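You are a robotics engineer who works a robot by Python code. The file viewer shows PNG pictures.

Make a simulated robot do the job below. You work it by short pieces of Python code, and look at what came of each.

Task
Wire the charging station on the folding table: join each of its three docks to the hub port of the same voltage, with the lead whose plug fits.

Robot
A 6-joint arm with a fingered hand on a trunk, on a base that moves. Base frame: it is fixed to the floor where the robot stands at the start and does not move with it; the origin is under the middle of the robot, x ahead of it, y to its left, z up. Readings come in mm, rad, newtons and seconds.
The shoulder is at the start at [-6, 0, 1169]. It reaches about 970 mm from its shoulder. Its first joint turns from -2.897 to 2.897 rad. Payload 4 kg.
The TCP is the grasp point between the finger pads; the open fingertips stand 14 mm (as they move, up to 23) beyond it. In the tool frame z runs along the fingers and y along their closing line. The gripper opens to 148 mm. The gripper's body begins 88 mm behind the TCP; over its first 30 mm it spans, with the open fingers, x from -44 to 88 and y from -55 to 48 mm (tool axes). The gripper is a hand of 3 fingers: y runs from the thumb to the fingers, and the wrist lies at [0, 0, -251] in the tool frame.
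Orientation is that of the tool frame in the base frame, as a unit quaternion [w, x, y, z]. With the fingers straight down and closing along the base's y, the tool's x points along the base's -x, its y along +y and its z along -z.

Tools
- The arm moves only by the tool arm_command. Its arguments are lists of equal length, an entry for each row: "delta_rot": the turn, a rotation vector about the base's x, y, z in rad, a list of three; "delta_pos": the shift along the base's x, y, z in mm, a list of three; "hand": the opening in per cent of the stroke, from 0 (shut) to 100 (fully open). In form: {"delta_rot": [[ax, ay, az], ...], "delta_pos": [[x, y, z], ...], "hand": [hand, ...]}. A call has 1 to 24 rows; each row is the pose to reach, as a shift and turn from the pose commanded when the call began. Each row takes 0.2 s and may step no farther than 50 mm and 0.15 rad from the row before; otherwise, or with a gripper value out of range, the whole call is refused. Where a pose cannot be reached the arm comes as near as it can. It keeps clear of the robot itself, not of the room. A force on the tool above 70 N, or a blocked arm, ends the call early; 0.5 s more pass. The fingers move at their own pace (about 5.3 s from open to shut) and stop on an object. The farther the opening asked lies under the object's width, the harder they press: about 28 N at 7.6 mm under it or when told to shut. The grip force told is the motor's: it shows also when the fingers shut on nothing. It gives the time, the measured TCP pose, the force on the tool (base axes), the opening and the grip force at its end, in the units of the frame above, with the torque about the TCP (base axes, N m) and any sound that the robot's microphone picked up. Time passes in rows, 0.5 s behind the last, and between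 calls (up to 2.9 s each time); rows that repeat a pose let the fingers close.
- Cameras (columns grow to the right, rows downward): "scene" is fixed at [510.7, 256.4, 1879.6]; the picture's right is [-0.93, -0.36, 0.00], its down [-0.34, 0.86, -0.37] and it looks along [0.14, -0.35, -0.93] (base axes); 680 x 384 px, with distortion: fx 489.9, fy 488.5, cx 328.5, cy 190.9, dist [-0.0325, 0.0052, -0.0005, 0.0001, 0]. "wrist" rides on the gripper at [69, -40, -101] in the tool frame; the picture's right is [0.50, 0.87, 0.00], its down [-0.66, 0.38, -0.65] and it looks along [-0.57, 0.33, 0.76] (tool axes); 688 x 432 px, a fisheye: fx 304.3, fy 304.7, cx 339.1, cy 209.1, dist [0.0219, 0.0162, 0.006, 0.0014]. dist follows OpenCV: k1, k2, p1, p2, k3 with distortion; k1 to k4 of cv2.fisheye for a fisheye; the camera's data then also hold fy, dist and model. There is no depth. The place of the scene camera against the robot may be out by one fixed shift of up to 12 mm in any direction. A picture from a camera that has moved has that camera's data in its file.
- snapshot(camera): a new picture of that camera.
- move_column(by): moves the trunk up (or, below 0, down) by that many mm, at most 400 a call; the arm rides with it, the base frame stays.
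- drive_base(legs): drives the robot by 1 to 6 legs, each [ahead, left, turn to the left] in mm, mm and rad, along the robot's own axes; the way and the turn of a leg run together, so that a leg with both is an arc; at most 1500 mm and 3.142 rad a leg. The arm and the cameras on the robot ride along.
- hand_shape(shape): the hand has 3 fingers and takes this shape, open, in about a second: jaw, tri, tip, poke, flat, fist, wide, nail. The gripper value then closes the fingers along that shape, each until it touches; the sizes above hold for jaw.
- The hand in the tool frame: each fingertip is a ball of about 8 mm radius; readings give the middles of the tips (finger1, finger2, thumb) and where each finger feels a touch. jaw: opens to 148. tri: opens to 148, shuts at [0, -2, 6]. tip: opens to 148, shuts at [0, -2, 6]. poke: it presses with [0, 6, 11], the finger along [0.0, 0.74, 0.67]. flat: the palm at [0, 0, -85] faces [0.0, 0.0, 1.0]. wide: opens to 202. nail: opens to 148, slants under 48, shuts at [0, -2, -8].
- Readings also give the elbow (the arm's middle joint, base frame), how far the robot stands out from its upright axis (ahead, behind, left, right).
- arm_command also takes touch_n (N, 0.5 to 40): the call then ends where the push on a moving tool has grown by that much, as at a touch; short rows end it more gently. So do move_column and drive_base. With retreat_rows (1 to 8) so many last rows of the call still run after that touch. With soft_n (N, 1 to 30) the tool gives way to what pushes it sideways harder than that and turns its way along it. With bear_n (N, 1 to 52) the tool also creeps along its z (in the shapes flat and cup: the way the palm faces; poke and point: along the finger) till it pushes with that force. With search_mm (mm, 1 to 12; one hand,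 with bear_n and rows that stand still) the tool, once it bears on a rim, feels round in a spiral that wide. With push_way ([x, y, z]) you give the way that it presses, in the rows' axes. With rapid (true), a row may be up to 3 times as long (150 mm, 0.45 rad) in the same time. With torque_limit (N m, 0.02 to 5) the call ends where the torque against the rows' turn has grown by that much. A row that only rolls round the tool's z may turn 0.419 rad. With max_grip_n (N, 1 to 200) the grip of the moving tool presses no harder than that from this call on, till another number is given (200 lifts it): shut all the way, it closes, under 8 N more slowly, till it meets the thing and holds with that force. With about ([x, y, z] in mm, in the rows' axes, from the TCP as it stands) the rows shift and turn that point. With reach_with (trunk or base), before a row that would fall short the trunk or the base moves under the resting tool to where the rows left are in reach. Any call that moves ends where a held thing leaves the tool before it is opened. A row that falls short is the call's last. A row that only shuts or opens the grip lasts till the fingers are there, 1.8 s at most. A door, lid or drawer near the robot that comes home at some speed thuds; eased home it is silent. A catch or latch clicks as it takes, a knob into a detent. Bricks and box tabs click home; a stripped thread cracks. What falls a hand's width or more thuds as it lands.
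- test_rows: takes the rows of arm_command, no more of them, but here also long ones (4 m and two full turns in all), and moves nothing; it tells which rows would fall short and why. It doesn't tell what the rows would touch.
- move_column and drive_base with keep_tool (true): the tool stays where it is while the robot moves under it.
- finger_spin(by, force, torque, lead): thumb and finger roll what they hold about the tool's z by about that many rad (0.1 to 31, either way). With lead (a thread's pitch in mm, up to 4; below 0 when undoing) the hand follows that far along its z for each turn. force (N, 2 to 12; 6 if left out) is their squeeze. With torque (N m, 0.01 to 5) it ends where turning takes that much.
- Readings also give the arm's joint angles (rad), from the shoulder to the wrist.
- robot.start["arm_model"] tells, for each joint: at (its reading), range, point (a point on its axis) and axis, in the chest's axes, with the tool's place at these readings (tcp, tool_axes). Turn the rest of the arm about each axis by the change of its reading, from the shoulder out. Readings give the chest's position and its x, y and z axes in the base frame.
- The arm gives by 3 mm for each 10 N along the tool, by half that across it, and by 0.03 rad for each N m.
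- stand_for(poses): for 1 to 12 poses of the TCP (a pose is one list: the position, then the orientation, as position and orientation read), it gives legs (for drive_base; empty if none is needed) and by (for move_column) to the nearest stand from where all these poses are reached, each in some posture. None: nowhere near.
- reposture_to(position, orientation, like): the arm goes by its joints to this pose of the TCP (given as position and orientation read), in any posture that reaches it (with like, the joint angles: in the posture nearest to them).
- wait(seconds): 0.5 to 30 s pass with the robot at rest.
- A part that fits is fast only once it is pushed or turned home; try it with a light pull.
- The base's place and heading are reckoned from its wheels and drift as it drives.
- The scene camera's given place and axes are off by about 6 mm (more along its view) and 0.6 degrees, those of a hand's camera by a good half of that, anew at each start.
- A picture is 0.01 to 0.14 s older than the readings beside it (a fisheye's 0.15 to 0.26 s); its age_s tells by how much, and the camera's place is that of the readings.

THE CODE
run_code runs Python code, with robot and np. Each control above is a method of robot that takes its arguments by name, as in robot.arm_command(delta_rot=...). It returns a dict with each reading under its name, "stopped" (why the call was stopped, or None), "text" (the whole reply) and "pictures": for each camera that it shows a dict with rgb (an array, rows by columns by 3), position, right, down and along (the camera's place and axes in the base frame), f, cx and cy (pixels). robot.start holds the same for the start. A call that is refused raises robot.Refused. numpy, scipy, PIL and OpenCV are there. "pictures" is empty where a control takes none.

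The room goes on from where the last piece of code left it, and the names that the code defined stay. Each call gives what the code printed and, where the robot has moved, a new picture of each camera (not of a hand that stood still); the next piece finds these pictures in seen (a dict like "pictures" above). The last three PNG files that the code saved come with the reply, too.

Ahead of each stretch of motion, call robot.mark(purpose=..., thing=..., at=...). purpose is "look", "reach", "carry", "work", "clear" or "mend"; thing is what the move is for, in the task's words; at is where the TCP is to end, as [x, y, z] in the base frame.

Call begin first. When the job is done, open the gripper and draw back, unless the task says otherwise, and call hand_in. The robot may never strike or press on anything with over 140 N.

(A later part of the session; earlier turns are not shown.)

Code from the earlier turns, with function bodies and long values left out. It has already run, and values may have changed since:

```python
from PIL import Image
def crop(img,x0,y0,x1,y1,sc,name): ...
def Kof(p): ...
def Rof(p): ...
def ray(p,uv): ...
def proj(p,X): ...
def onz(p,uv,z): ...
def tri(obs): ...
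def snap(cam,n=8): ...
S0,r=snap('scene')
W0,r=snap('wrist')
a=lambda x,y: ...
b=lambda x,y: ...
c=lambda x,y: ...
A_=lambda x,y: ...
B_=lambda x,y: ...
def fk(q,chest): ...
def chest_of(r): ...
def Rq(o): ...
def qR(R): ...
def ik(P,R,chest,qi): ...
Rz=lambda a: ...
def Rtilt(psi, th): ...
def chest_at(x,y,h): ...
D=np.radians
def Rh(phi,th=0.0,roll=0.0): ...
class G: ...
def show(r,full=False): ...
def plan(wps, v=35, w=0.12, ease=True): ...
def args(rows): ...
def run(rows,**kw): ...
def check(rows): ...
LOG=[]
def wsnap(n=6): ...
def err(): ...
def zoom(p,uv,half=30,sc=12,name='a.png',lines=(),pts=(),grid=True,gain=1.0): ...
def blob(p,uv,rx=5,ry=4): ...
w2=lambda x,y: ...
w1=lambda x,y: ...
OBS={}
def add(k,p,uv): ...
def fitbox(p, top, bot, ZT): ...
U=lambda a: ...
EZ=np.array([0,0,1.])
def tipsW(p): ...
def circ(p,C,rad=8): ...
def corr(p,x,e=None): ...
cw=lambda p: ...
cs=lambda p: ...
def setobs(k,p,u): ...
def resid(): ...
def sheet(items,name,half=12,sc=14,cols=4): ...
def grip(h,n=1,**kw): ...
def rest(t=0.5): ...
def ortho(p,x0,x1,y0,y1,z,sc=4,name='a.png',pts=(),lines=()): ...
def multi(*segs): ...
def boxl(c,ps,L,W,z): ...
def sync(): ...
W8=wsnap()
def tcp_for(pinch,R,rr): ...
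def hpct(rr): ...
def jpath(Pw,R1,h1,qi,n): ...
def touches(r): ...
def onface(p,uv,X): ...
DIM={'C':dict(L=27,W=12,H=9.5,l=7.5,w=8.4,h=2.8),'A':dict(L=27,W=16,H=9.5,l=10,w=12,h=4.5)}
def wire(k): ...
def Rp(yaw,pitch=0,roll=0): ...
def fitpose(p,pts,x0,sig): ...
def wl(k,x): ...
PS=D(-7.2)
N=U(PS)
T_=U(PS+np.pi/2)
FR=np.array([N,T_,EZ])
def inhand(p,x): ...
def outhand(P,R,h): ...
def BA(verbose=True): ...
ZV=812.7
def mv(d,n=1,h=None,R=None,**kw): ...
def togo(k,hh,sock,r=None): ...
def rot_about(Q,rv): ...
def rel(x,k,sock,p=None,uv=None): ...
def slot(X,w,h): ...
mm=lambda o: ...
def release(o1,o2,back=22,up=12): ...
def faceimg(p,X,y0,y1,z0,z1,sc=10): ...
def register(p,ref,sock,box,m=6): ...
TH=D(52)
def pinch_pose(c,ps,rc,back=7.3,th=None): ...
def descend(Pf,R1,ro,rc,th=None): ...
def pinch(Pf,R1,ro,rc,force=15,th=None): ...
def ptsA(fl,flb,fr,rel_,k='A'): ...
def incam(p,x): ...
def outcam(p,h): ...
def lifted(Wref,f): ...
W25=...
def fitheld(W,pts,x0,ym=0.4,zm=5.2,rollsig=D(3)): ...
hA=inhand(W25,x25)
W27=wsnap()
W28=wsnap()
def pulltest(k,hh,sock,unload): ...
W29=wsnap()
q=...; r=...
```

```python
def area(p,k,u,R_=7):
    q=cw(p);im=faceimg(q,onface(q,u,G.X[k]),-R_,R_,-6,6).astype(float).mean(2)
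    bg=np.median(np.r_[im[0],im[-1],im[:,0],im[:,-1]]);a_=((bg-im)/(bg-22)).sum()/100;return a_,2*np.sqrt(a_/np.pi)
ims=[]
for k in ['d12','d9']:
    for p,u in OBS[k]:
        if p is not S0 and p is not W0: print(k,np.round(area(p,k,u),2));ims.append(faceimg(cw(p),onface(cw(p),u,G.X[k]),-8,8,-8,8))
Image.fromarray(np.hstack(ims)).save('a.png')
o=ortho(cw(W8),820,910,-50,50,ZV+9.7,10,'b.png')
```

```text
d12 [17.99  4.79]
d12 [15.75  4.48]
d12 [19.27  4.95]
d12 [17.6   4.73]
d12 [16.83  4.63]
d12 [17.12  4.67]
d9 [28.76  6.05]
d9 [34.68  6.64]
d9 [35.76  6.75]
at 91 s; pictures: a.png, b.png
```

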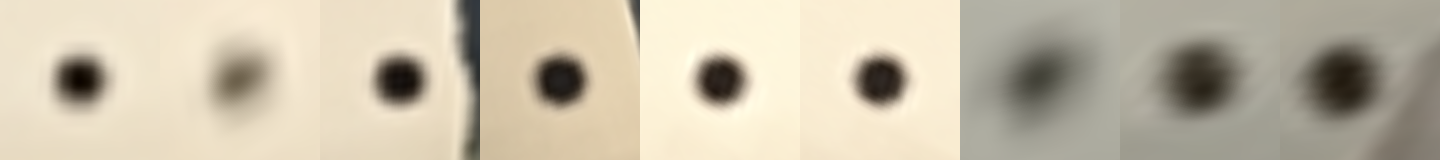

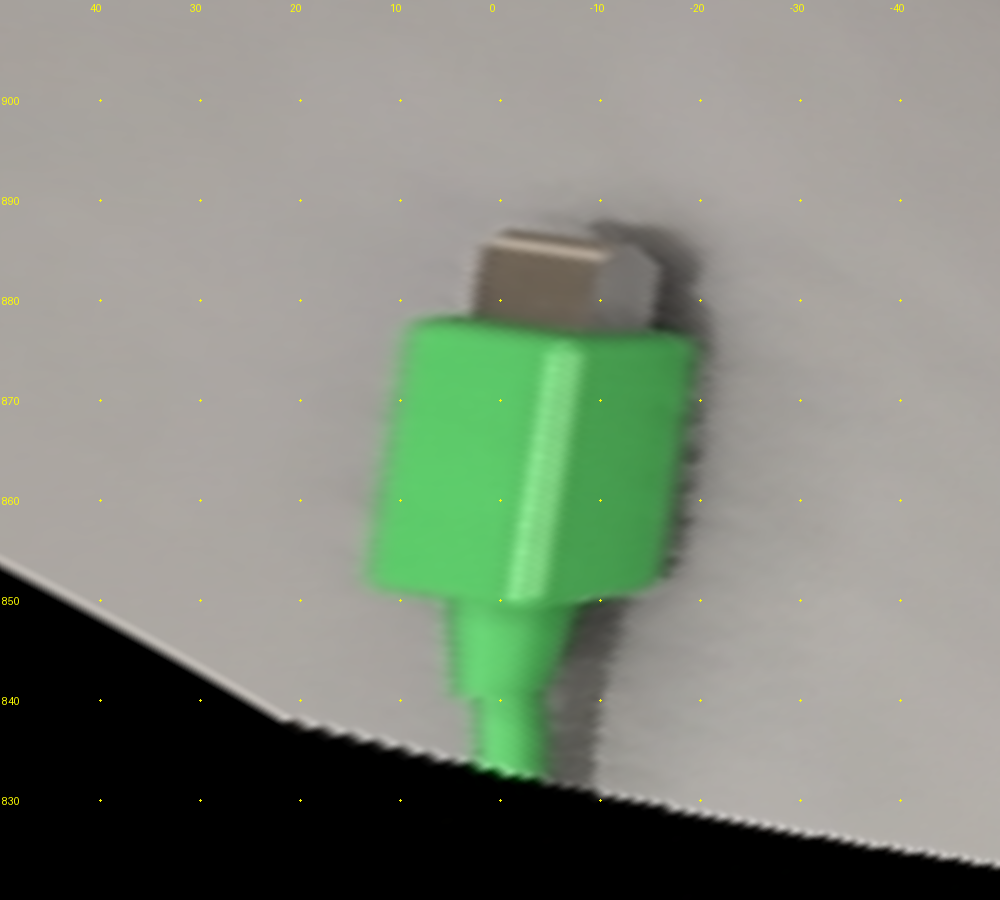

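```python
cA=np.array([864.5,3.6,0]);psA=D(-8)
Pf,R1=pinch_pose(cA,psA,15.6);f=U(psA)
rows=plan([([930,-5,884],R1,mm(27)),([862,4,866],R1,mm(27)),(Pf-f*12+EZ*16,R1,mm(27))],v=22,w=.08)
print(check(rows)[[0,-1]]);t=robot.test_rows(**args(rows+[(Pf,R1,mm(27))]))['text'];print(t)
if 'every row is in reach' in t:
    robot.mark(purpose="reach",thing="green lead's hub plug",at=Pf.tolist())
    run(rows);rest();show(G.r);err()
    W31=wsnap();o=ortho(cw(W31),820,910,-50,50,ZV+9.7,10,'a.png',pts=tipsW(W31),lines=[boxl(cA,psA,27,16,0)])
```

```text
[[ 0.07  0.84  2.04  0.11 -0.71  1.03  0.  ]
 [ 0.05  0.91  2.38  0.08 -1.12  1.07  0.  ]]
every row is in reach
fingertips at the last pose, as now bent (base frame): [[870.0, 3.0, 841.0], [853.0, -12.0, 821.0], [858.0, 23.0, 821.0]]
time: 93.6
position: [843.7, 6.9, 848.6]
orientation: [0.144, 0.881, 0.172, 0.416]
wrist_force: [0.1, 0.1, -0.5]
mean force: [0.26, 0.04, 0.05]
torque: [0.02, 0.0, -0.03]
grip_width: 26.2
gripper_force: 0.1
fingertips: [[17.7, 10.8, 6.3], [-18.0, 10.8, 5.9], [0.0, -20.4, 5.8]]
joint angles: [0.045, 0.909, 0.0, 2.386, 0.082, -1.133, 1.07]
chest position: [326.3, 48.2, 1171.7]
err pos [-1.76  0.62  0.46] rot deg [-0.14 -0.23  0.04]
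at 94 s; pictures: scene, wrist, a.png
```

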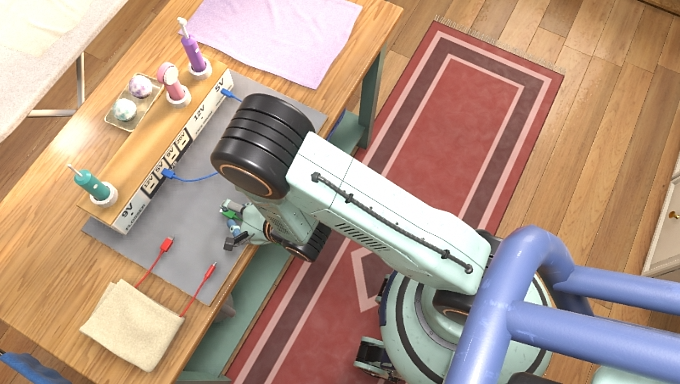

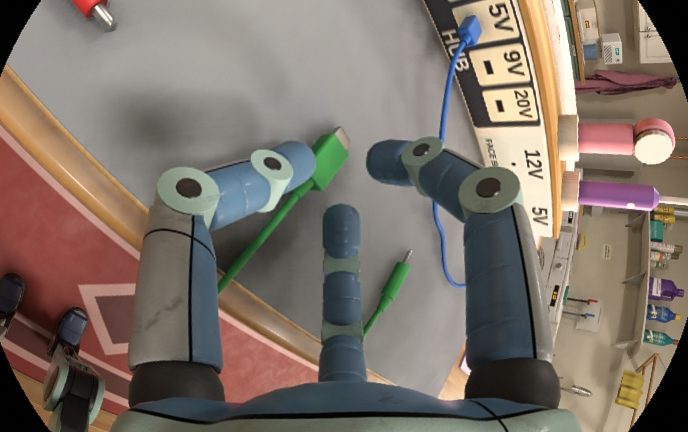

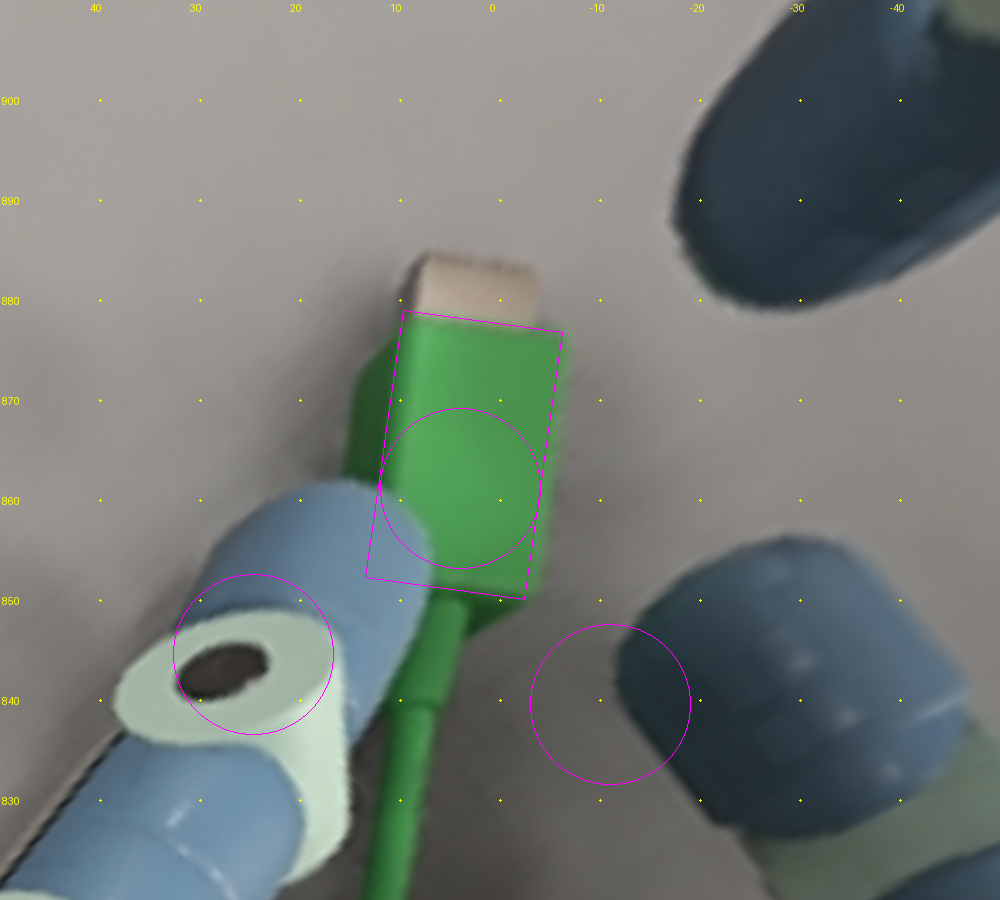

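```python
cA=np.array([864.6,2.4,0]);psA=D(-7.7)
Pf,R1=pinch_pose(cA,psA,15.6,back=6.0)
r,t=descend(Pf,R1,21,15.6)
if r['stopped'] and t[1:,2].max()<825:
    pinch(Pf,R1,21,15.6);W32=wsnap();print(tipsW(W32));zoom(W32,(330,180),(42,48),12,'a.png',gain=1.3)
```

```text
STOPPED: stopped in row 9: the force on the tool changed by as much as was asked; the commanded pose now lies on the row's line, as far along as the tool got
tips [[855.5  -14.08 822.07]
 [859.64  22.08 821.97]] touch [None, None, array([863. ,  21.2, 813.6])] TCP-Pf [0.87 0.71 1.56]
time: 98.3
position: [859.1, 3.9, 832.9]
orientation: [0.144, 0.881, 0.172, 0.416]
wrist_force: [0.3, -0.1, 0.1]
mean force: [0.37, 0.05, 0.29]
torque: [0.03, -0.02, 0.02]
grip_width: 18.5
gripper_force: 14.4
fingertips: [[-0.2, 0.1, -1.7], [-10.9, 9.5, 4.7], [-0.2, -15.6, 4.8]]
touch: [[-4.7, 1.6, 5.8], [-8.9, 3.6, 3.8], [-1.8, -11.6, 4.9]]
joint angles: [0.054, 0.956, 0.0, 2.321, 0.077, -1.114, 1.066]
chest position: [326.3, 48.2, 1171.7]
[array([861.1,  -0.2, 826.8]), array([857.4,  -3.5, 825.9]), array([859.7,  13. , 824.1])]
[[857.67   3.91 833.84]
 [858.04  -9.78 826.34]
 [859.88  17.31 823.63]]
at 98 s; pictures: scene, wrist, a.png
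```

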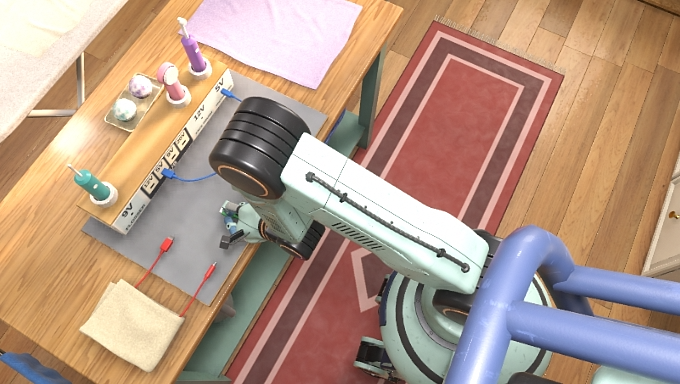

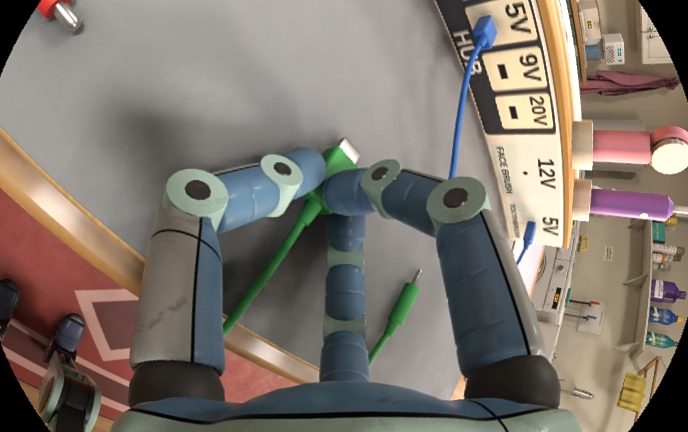

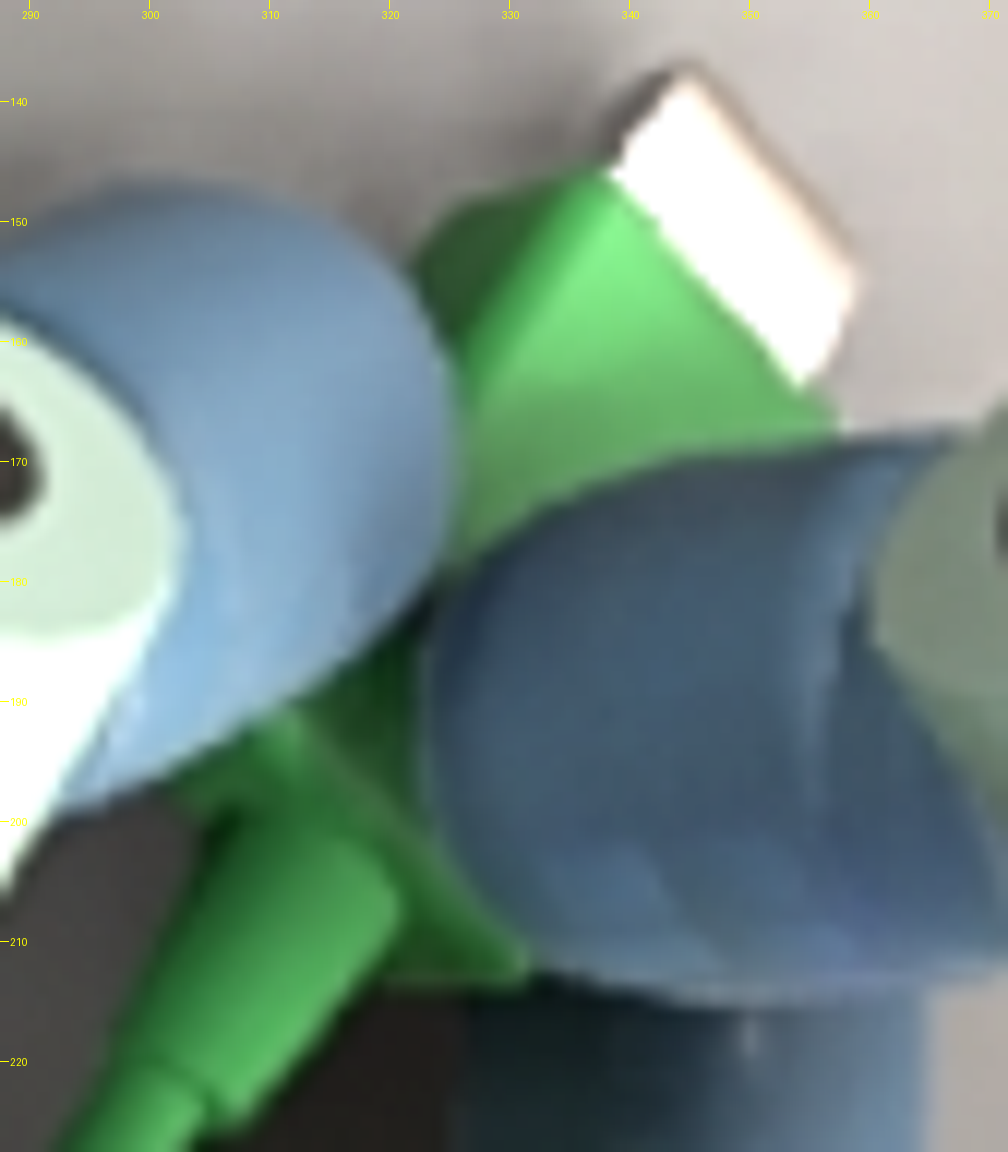

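```python
pts=ptsA((337.8,144.7),(326,148.3),(358.3,166.7),(302.3,223.3))+[((-27.3,-8.05,4.9),(332,213.3)),((-27.3,8.05,4.9),(310,190))]
x32=fitpose(cw(W32),pts,np.array([878,1,ZV+5.8,psA,0,0]),np.array([9,9,.01,1,D(1),D(15)]))
print('tips in plug frame',(tipsW(W32)-x32[:3])@Rp(*x32[3:]))
x32=fitheld(W32,pts,x32+[0,0,1,0,0,0],rollsig=D(10));print(x32[:3],np.degrees(x32[3:]));print((tipsW(W32)-x32[:3])@Rp(*x32[3:]))
```

```text
pose [879.11   1.47 818.5 ] [-2.88  1.91 -5.67] res [ 0.5 -0.1 -0.8 -0.7  0.4  0.9  0.8 -1.9  0.5  0.4 -1.4  1.3]
tips in plug frame [[-22.03  -0.08  14.68]
 [-20.72 -12.93   5.91]
 [-20.16  14.35   5.91]]
res [ 0.5 -0.2 -1.1 -0.6  0.3  1.1  0.9 -1.8  0.6  0.5 -1.2  1. ] mid in plug [-20.12   0.27   5.11]
[878.71   1.81 818.92] [-3.46  2.9  -5.58]
[[-21.86  -0.52  13.86]
 [-20.28 -13.37   5.13]
 [-19.95  13.91   5.09]]
at 98 s; pictures: none, as the robot has not moved
```

```python
Rin=Rh(PS-D(2),TH);hA=inhand(W32,x32)
Ppre=G.X['h12']-N*(9.5+15)-Rin@hA[0]+EZ*.5
robot.mark(purpose="carry",thing="green lead's hub plug",at=Ppre.tolist())
if lifted(W32,N*8):
    rows=plan([(G.P+N*35+EZ*9+T_*12,Rin,0),(Ppre-N*30,Rin,0),(Ppre,Rin,0)],v=15,w=.07)
    r=run(rows);rest();show(G.r);err()
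    W33=wsnap();zoom(W33,(340,165),(50,65),10,'a.png')
```

```text
lift True 0.010143936743613234 18.2
time: 102.6
position: [1002.1, 19.4, 866.0]
orientation: [0.15, 0.884, 0.165, 0.411]
wrist_force: [0.3, 0.2, 0.1]
mean force: [-0.48, 0.07, -0.19]
torque: [0.02, -0.01, -0.03]
grip_width: 18.0
gripper_force: 15.0
fingertips: [[-1.9, -1.2, -3.0], [-12.4, 7.1, 4.7], [-0.2, -15.6, 4.8]]
touch: [[-8.4, 1.1, 5.0], [-10.1, 3.3, 5.1], [-1.8, -11.7, 4.7]]
joint angles: [-0.005, 0.909, 0.0, 1.925, 0.218, -0.67, 0.97]
chest position: [326.3, 48.2, 1171.7]
err pos [ 0.26 -0.45 -0.12] rot deg [-0.47  0.19  0.11]
at 103 s; pictures: scene, wrist, a.png
```

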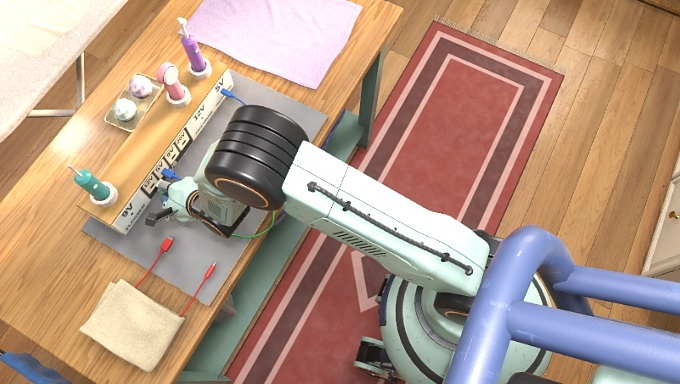

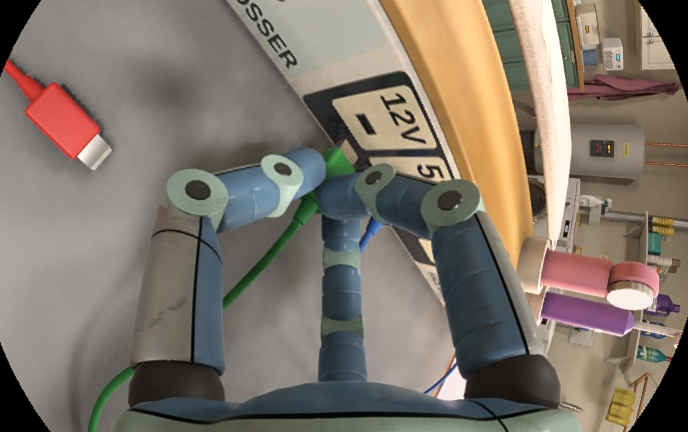

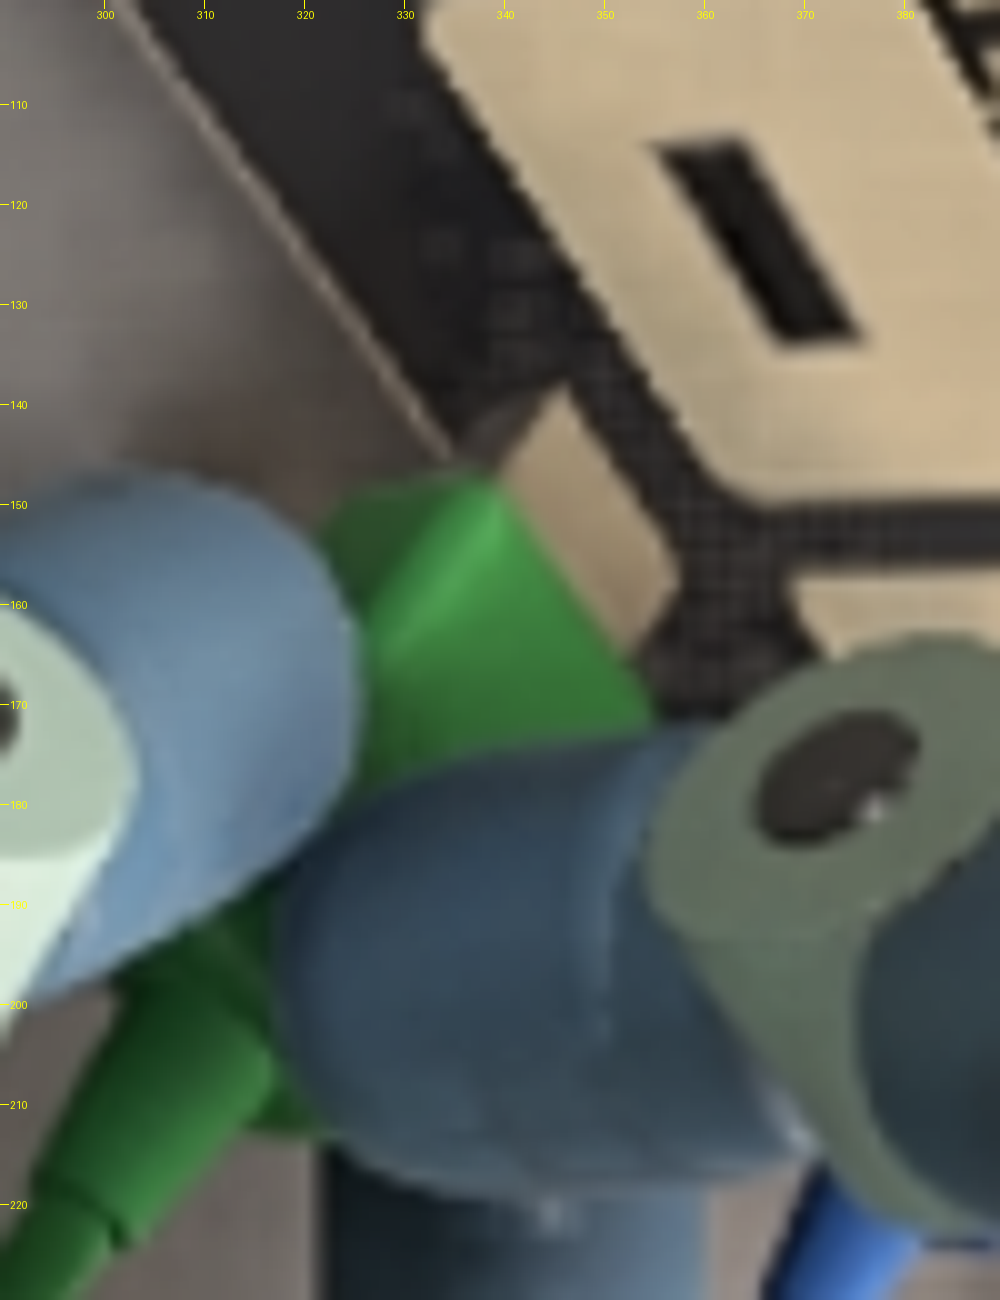

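```python
setobs('h12',W33,np.mean([(354.2,114),(363.4,113),(376.6,133.8),(367.5,134.6)],0))
x33=fitheld(W33,ptsA((338.3,146.2),(324.5,148.5),(355.5,171),(298.2,220.7)),outhand(W33['P'],W33['R'],hA)*[1,1,1,1,.5,.3])
rel(x33,'A','h12');rel(x33,'A','h12',cw(W33),OBS['h12'][-1][1])
zoom(cw(W33),(340,165),(50,65),10,'a.png',lines=wl('A',x33)+[slot(G.X['h12'],13.4,5.9)])
```

```text
res [-0.1  0.1 -0.4 -0.2  0.4 -0.1 -0.2 -0.2] mid in plug [-18.8    1.21   4.16]
tip->socket [16.69  1.39 -0.21] ypr [-0.31  2.46 -1.65]
tip->socket [16.69  0.82  0.77] ypr [-0.31  2.46 -1.65]
at 103 s; pictures: a.png
```

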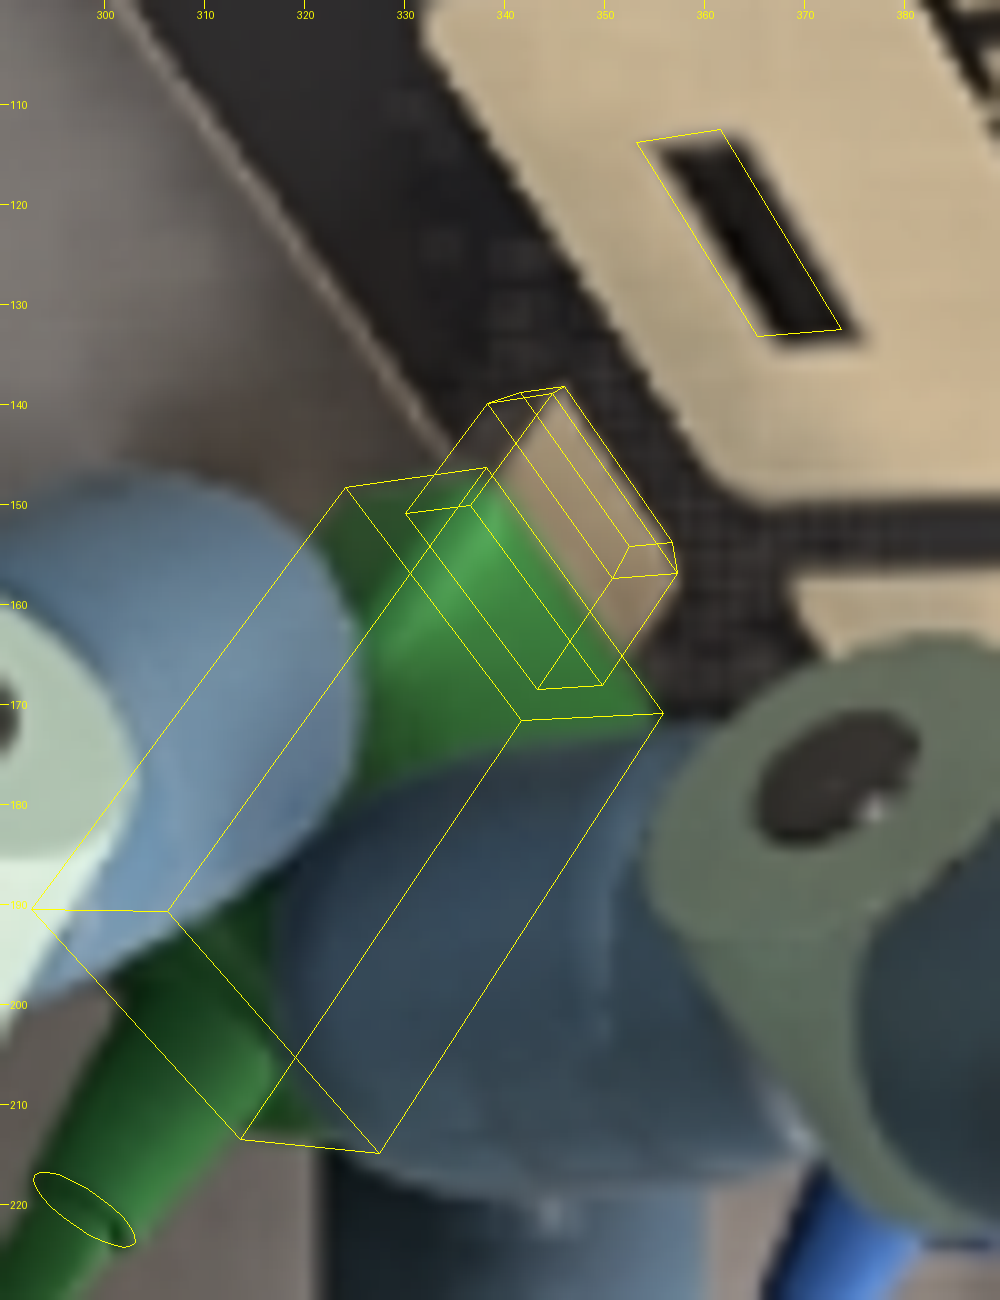

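```python
offs=np.array([w['R'].T@(w['position']-w['P']) for w in LOG]);CM=offs.mean(0);print(CM,offs.std(0))
def fuse(p):
    e=p['position']-(p['P']+p['R']@CM);p['P']=p['P']+e/2;p['position']=p['position']-e/2;return p
_ws=wsnap
def wsnap(n=6): return fuse(_ws(n))
for w in LOG: fuse(w)
x33=fitheld(W33,ptsA((338.3,146.2),(324.5,148.5),(355.5,171),(298.2,220.7)),x33)
rel(x33,'A','h12');rel(x33,'A','h12',cw(W33),OBS['h12'][-1][1])
hA=inhand(W33,x33);hc=incam(W33,x33)
robot.mark(purpose="work",thing="green lead's plug into the hub's 12V port",at=(np.array(G.r['position'])+np.array([26,1.4,1])@FR).tolist())
mv([13,1.2,1.0],4);rest();show(G.r);togo('A',hA,'h12')
W34=wsnap();x=outcam(W34,hc)
zoom(cw(W34),(345,160),(36,40),14,'a.png',lines=wl('A',x)[:6]+[slot(G.X['h12'],13.4,5.9)])
q=register(W34,W33,'h12',(-2,20,6,28));rel(outhand(q['position'],Rof(q),hc),'A','h12');print(proj(q,G.X['h12']))
```

```text
[  68.35  -39.3  -100.88] [0.72 0.97 0.82]
res [ 0.   0.3 -0.3 -0.2  0.3  0.   0.  -0.1] mid in plug [-19.79   0.32   5.17]
tip->socket [16.13  1.02  0.44] ypr [-0.19  2.44 -1.31]
tip->socket [16.13  1.29  1.45] ypr [-0.19  2.44 -1.31]
time: 104.1
position: [1014.2, 19.2, 867.4]
orientation: [0.15, 0.884, 0.165, 0.411]
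wrist_force: [-0.7, 0.1, -1.2]
mean force: [-0.22, 0.07, -0.28]
torque: [0.0, 0.0, 0.04]
grip_width: 18.0
gripper_force: 15.6
fingertips: [[-1.9, -1.2, -3.0], [-12.4, 7.1, 4.7], [-0.2, -15.6, 4.8]]
touch: [[-8.3, 1.7, 4.6], [-9.8, 3.3, 4.8], [-1.8, -12.2, 5.1]]
joint angles: [-0.005, 0.918, 0.0, 1.883, 0.227, -0.637, 0.96]
chest position: [326.3, 48.2, 1171.7]
to go [ 3.7  -0.87 -0.55] ypr [-0.19  2.44 -1.31] F [-0.23  0.04 -0.28]
register 0.99 0.2 1.3
tip->socket [ 3.95 -0.37  0.6 ] ypr [-0.12  2.45 -1.27]
[354.38 141.71]
at 104 s; pictures: scene, wrist, a.png
```

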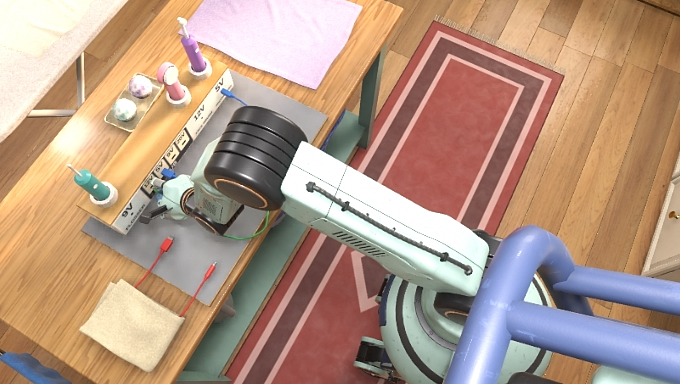

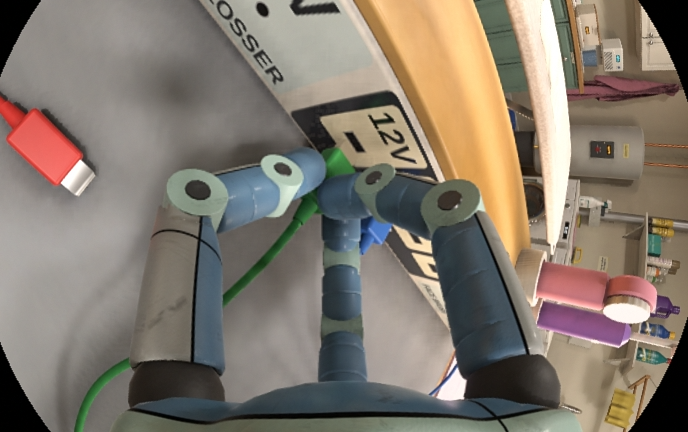

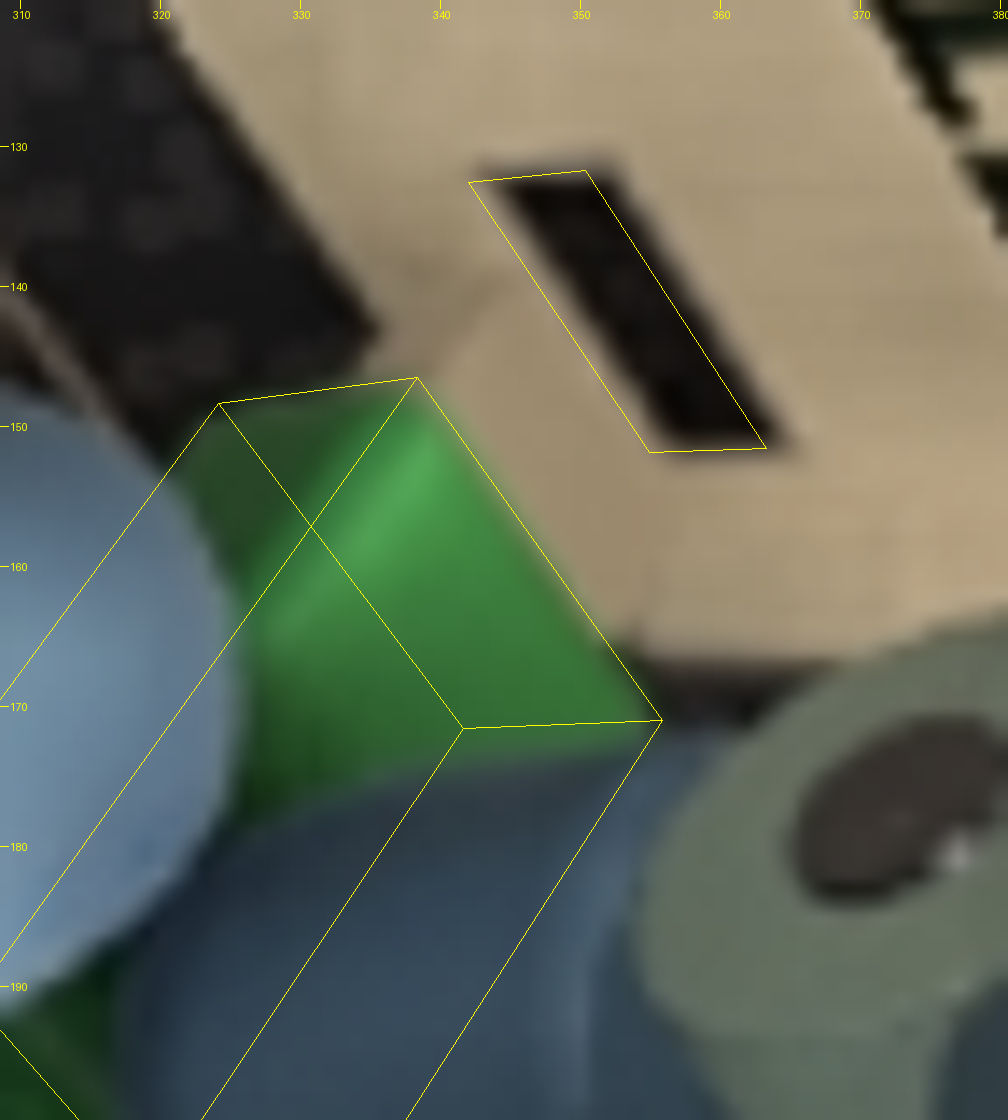

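```python
def push(first,total,n,**kw):
    P=G.P+np.array(first,float)@FR;R=G.R
    return run([(P+N*(total-first[0])*i/n,R,0) for i in range(n+1)],**kw)
def depth(k,hh,sock):
    x=togo(k,hh,sock);return -(G.X[sock]-x[:3]-Rp(*x[3:])@[DIM[k]['l'],0,0])@N
r=push([1.5,0.2,0.6],15.5,12,touch_n=8,max_grip_n=20);show(r);d=depth('A',hA,'h12')
if d>4.2:
    mv([(9.5-d)+(8.5 if r['stopped'] else 5),0,0],11,touch_n=17);show(G.r);depth('A',hA,'h12')
W35=wsnap();q=register(W35,W33,'h12',(-2,20,8,28))
zoom(q,(335,175),(42,50),12,'a.png',lines=wl('A',np.r_[G.X['h12'],PS,0,0])[1:2])
```

```text
STOPPED: stopped in row 13: the force on the tool changed by as much as was asked; the commanded pose now lies on the row's line, as far along as the tool got
time: 107.2
position: [1023.1, 18.3, 868.0]
orientation: [0.149, 0.885, 0.164, 0.41]
wrist_force: [-3.2, -0.2, 0.6]
torque: [0.04, 0.03, -0.03]
grip_width: 18.8
gripper_force: 19.8
fingertips: [[-3.1, -2.0, -4.4], [-12.4, 7.1, 4.7], [0.1, -15.8, 3.6]]
touch: [[-6.8, -5.0, 3.3], [-11.5, 2.8, 5.1], [-2.4, -11.7, 3.7]]
joint angles: [-0.002, 0.927, 0.0, 1.847, 0.23, -0.607, 0.953]
joints allow a turn about the tool's z of: [1.92, -3.84]
chest position: [326.9, 49.7, 1171.7]
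stopped in row 13: the force on the tool changed by as much as was asked; the commanded pose now lies on the row's line, as far along as the tool got
to go [-5.2  -1.08 -1.07] ypr [-0.27  2.61 -1.18] F [-3.15 -0.6   0.6 ]
time: 110.0
position: [1028.9, 17.9, 866.6]
orientation: [0.147, 0.887, 0.165, 0.406]
wrist_force: [-16.6, 1.2, 1.2]
torque: [0.01, 0.15, 0.04]
grip_width: 18.5
gripper_force: 20.1
fingertips: [[-3.3, -1.3, -4.1], [-12.4, 7.1, 4.7], [0.1, -15.8, 3.6]]
touch: [[-4.0, -7.1, 3.8], [-11.8, 2.7, 4.8], [-1.4, -11.5, 4.0]]
joint angles: [0.0, 0.935, 0.0, 1.815, 0.236, -0.576, 0.942]
joints allow a turn about the tool's z of: [1.92, -3.84]
chest position: [324.9, 48.8, 1171.4]
heard: snap
to go [-10.85  -1.46   0.61] ypr [-0.18  3.17 -1.14] F [-16.62  -0.89   1.2 ]
register 0.91 2.0 0.5
at 110 s; pictures: scene, wrist, a.png
```

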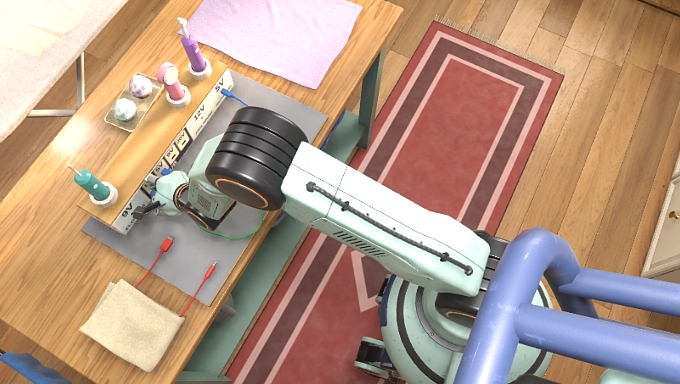

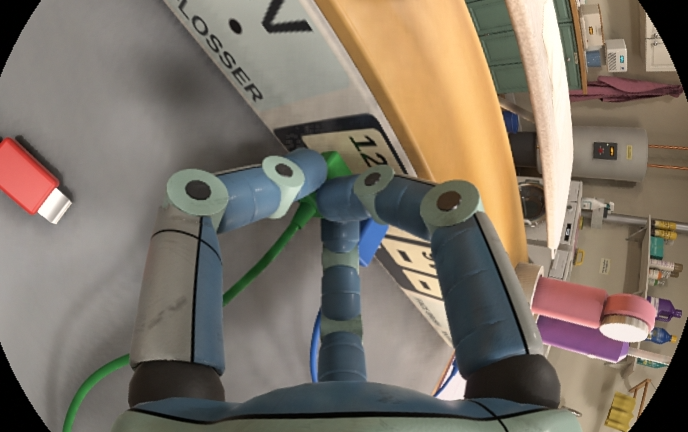

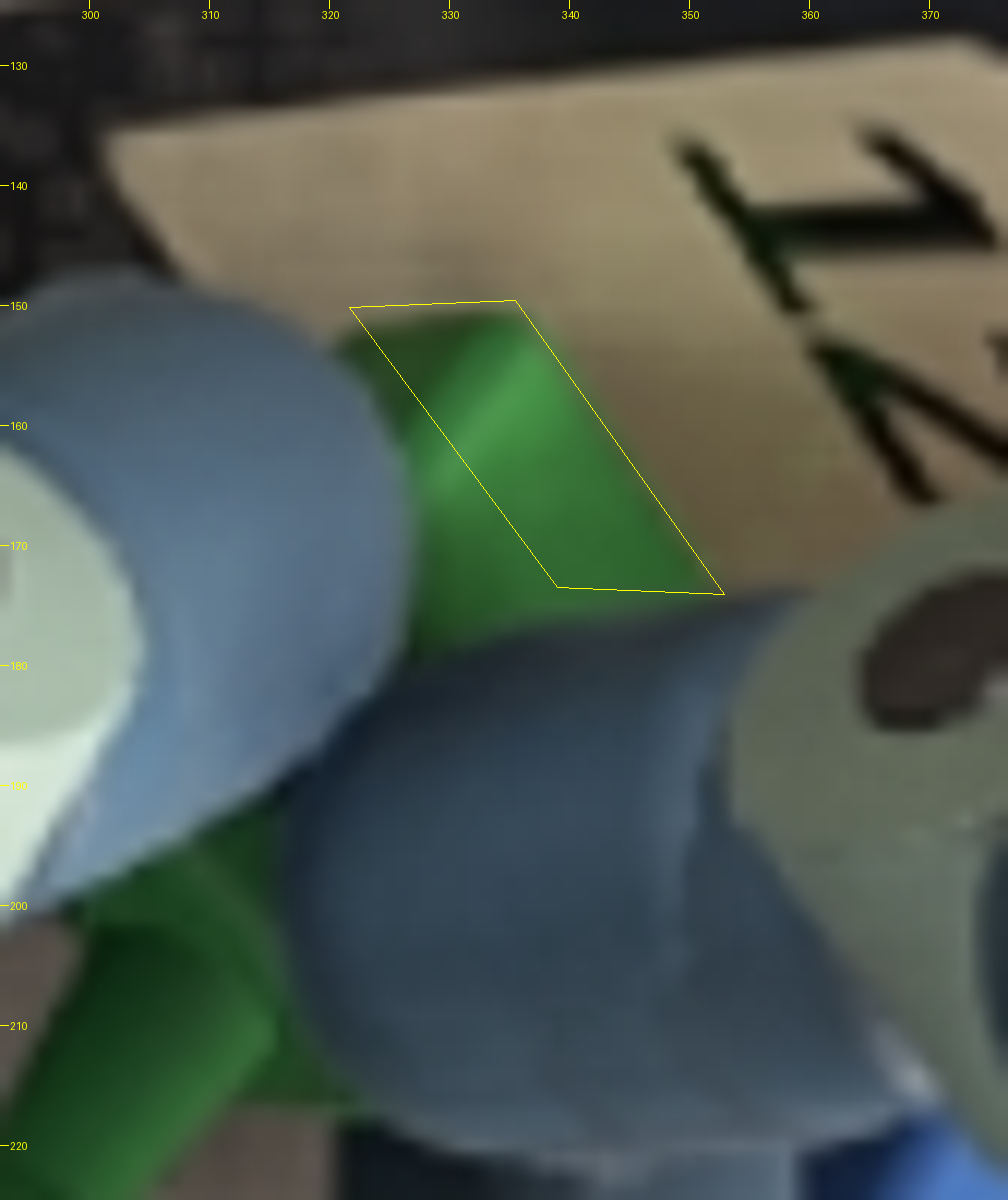

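```python
r=pulltest('A',hA,'h12',8)
W36=wsnap();setobs('d9',W36,blob(W36,(241,22),10,11));print(OBS['d9'][-1][1])
if r['stopped'] or (FR@np.array(r['wrist_force']))[0]>1.2:
    robot.mark(purpose="clear",thing="green lead's plug in the hub",at=(G.P-N*28+EZ*18).tolist())
    r=release(22,25,28,18);show(r)
    W37=wsnap();q=register(W37,W33,'h12',(-2,20,8,28))
    zoom(q,(345,150),(46,56),9,'b.png',lines=wl('A',np.r_[G.X['h12'],PS,0,0])[:6])
```

```text
to go [-10.02  -0.75  -0.32] ypr [-0.18  2.49 -1.06] F [-3.79 -1.08 -0.6 ]
STOPPED: stopped in row 4: the force on the tool changed by as much as was asked; the commanded pose now lies on the row's line, as far along as the tool got
to go [-10.62  -1.     0.62] ypr [-0.26  2.38 -0.98] F [ 0.19 -0.68 -0.4 ]
[]
[239.42  24.  ]
time: 114.0
position: [999.3, 22.7, 885.5]
orientation: [0.147, 0.884, 0.164, 0.412]
wrist_force: [-0.2, -0.3, -1.2]
torque: [0.0, -0.01, -0.02]
grip_width: 23.4
gripper_force: 0.0
fingertips: [[11.1, 6.5, 2.5], [-16.1, 10.6, 5.7], [-0.6, -17.7, 5.1]]
joint angles: [-0.01, 0.857, 0.0, 1.955, 0.223, -0.649, 0.972]
joints allow a turn about the tool's z of: [1.92, -3.84]
chest position: [326.1, 48.5, 1170.8]
register 0.98 0.1 0.1
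at 114 s; pictures: scene, wrist, b.png
```

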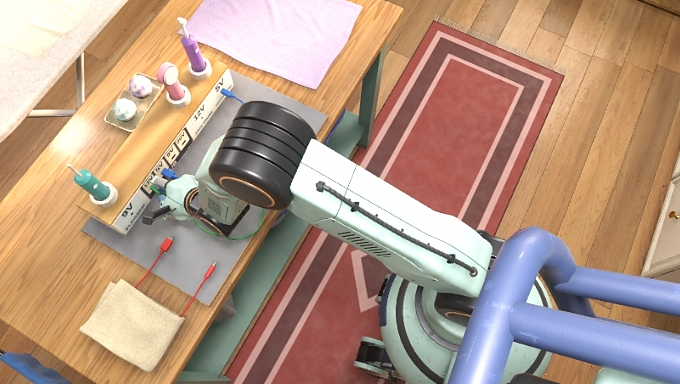

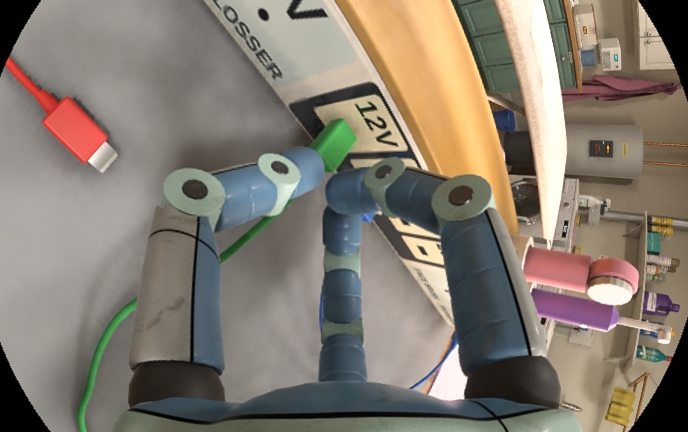

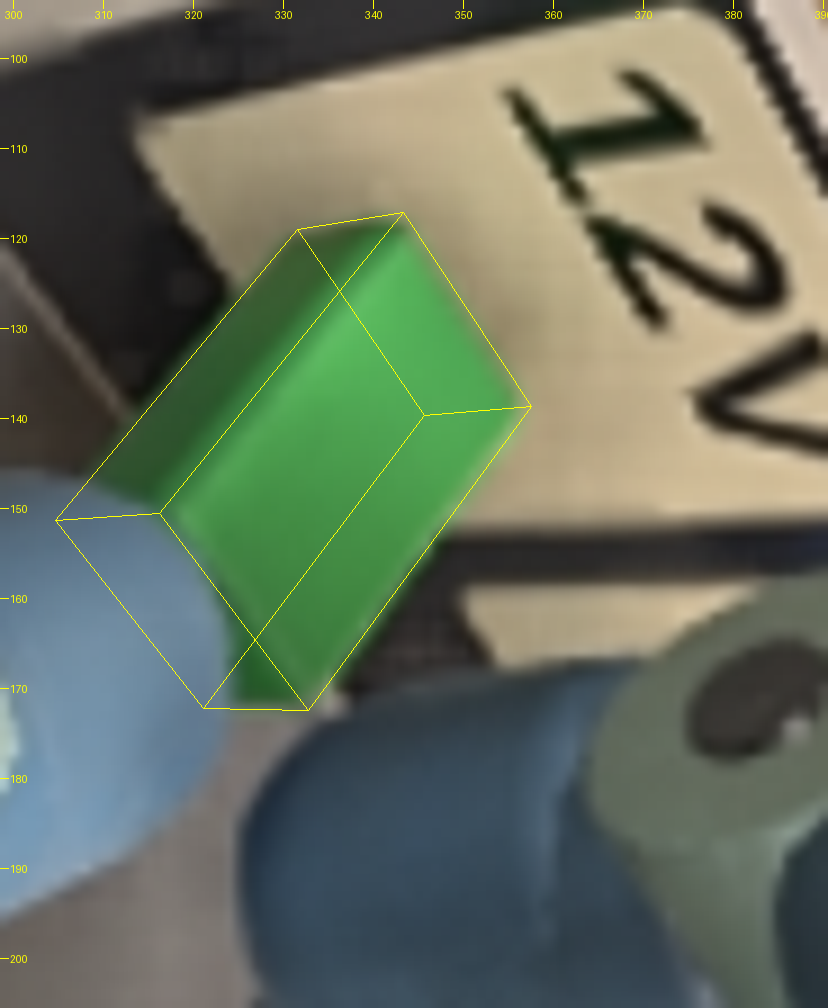

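```python
R1=Rh(D(-12),TH)
rows=plan([([940,-15,888],G.R,mm(25)),([860,-80,880],R1,mm(24)),([820,-100,866],R1,mm(23))],v=24,w=.08)
print(check(rows)[[0,-1]]);t=robot.test_rows(**args(rows))['text'];print(t)
if 'every row is in reach' in t:
    robot.mark(purpose="reach",thing="green lead's dock plug",at=[836,-103,831])
    run(rows);rest();show(G.r);err()
    W38=wsnap();o=ortho(cw(W38),780,920,-180,-30,ZV+5.5,7,'a.png',pts=tipsW(W38))
```

```text
[[ 0.02  0.84  2.01  0.18 -0.69  1.    0.  ]
 [ 0.37  0.85  2.42 -0.15 -1.1   1.04  0.  ]]
every row is in reach
fingertips at the last pose, as now bent (base frame): [[829.0, -102.0, 876.0], [814.0, -116.0, 857.0], [821.0, -84.0, 857.0]]
time: 117.0
position: [819.9, -99.7, 869.9]
orientation: [0.156, 0.887, 0.143, 0.411]
wrist_force: [-0.2, 0.2, 1.1]
mean force: [-0.44, 0.28, -0.11]
torque: [-0.01, 0.01, 0.03]
grip_width: 23.8
gripper_force: 0.0
fingertips: [[16.5, 10.3, 6.2], [-16.7, 8.8, 5.9], [-0.1, -18.8, 5.5]]
joint angles: [0.374, 0.848, 0.0, 2.423, -0.168, -1.1, 1.038]
chest position: [326.3, 48.5, 1170.8]
err pos [-0.1  0.3  3.9] rot deg [ 0.01 -0.15  0.34]
at 117 s; pictures: scene, wrist, a.png
```

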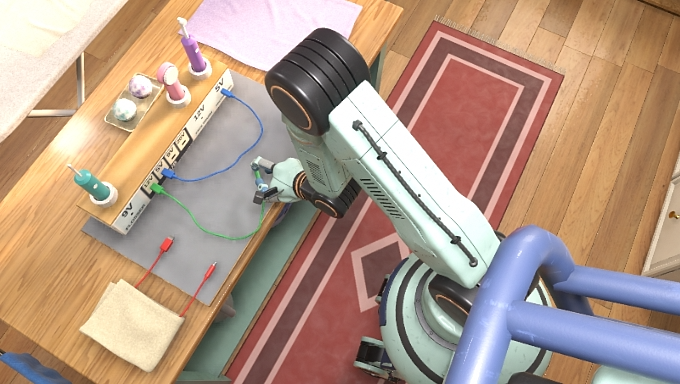

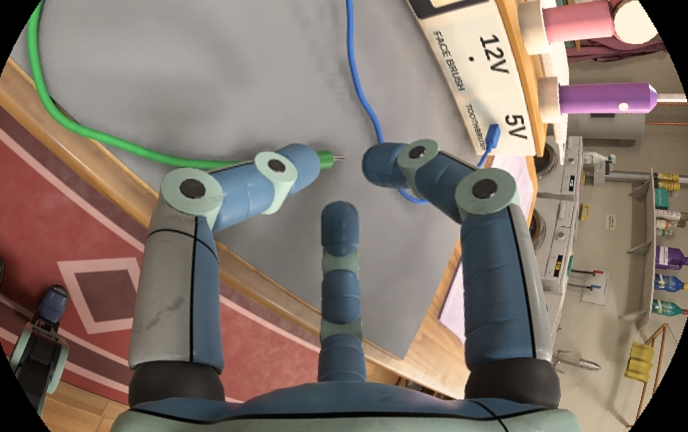

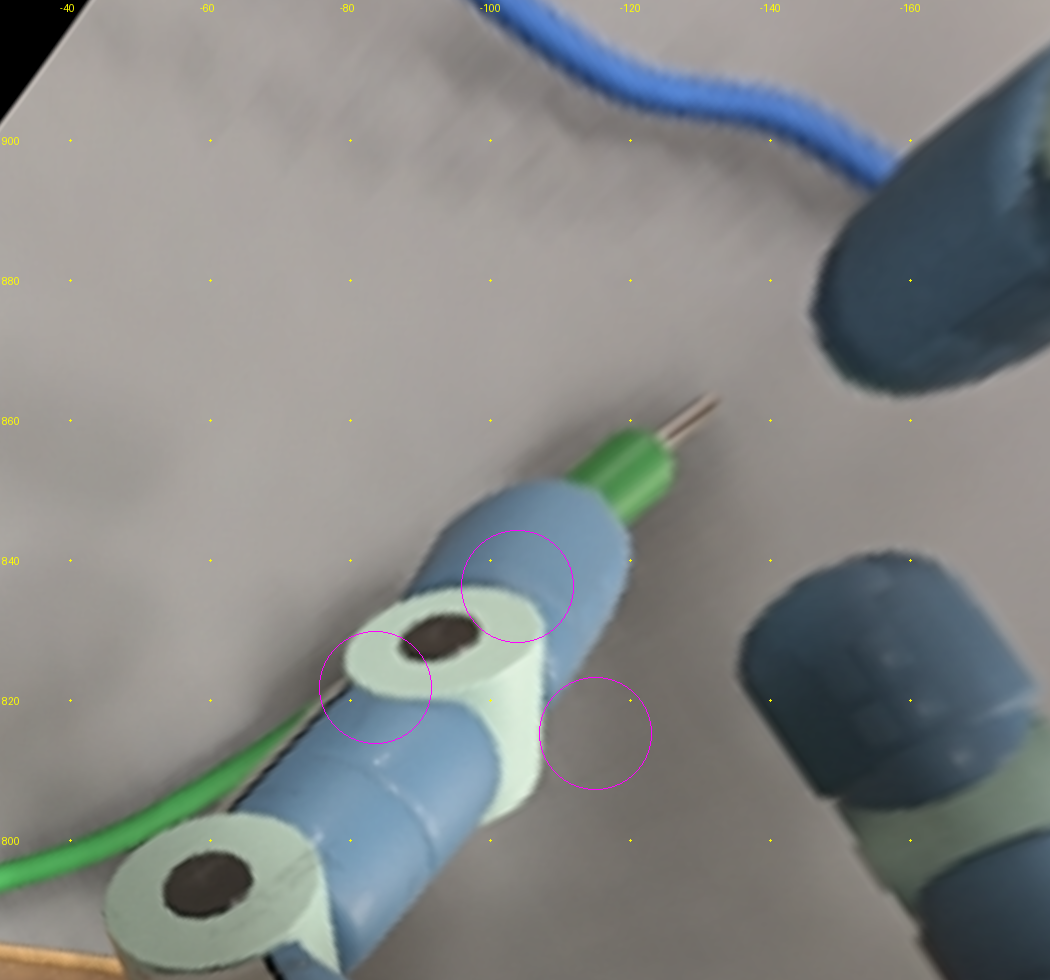

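```python
cB=np.array([846.3,-111.5,0]);psB=D(-51)
Pf,R1=pinch_pose(cB,psB,12.7,back=7);f=U(psB)
rows=plan([(Pf-f*13+EZ*16,R1,mm(23))],v=22,w=.11)
print(check(rows)[[0,-1]])
run(rows);rest();show(G.r);err()
W39=wsnap();o=ortho(cw(W39),800,890,-160,-60,ZV+5.5,10,'a.png',pts=tipsW(W39),lines=[boxl(cB,psB,28,11,0)])
```

```text
[[ 0.3   0.86  2.42 -0.01 -1.11  1.07  0.  ]
 [-0.03  0.91  2.22  0.89 -0.94  1.09  0.  ]]
time: 119.3
position: [833.2, -94.6, 848.3]
orientation: [0.286, 0.885, -0.162, 0.331]
wrist_force: [-0.5, 0.0, 0.7]
mean force: [0.09, -0.06, 0.43]
torque: [-0.03, -0.03, 0.01]
grip_width: 23.8
gripper_force: 0.1
fingertips: [[16.5, 10.3, 6.2], [-16.7, 8.8, 5.9], [-0.1, -18.8, 5.5]]
joint angles: [-0.026, 0.901, 0.0, 2.218, 0.892, -0.935, 1.087]
chest position: [326.3, 48.5, 1170.8]
err pos [0.   0.72 1.3 ] rot deg [-0.12  0.37  0.08]
at 119 s; pictures: scene, wrist, a.png
```

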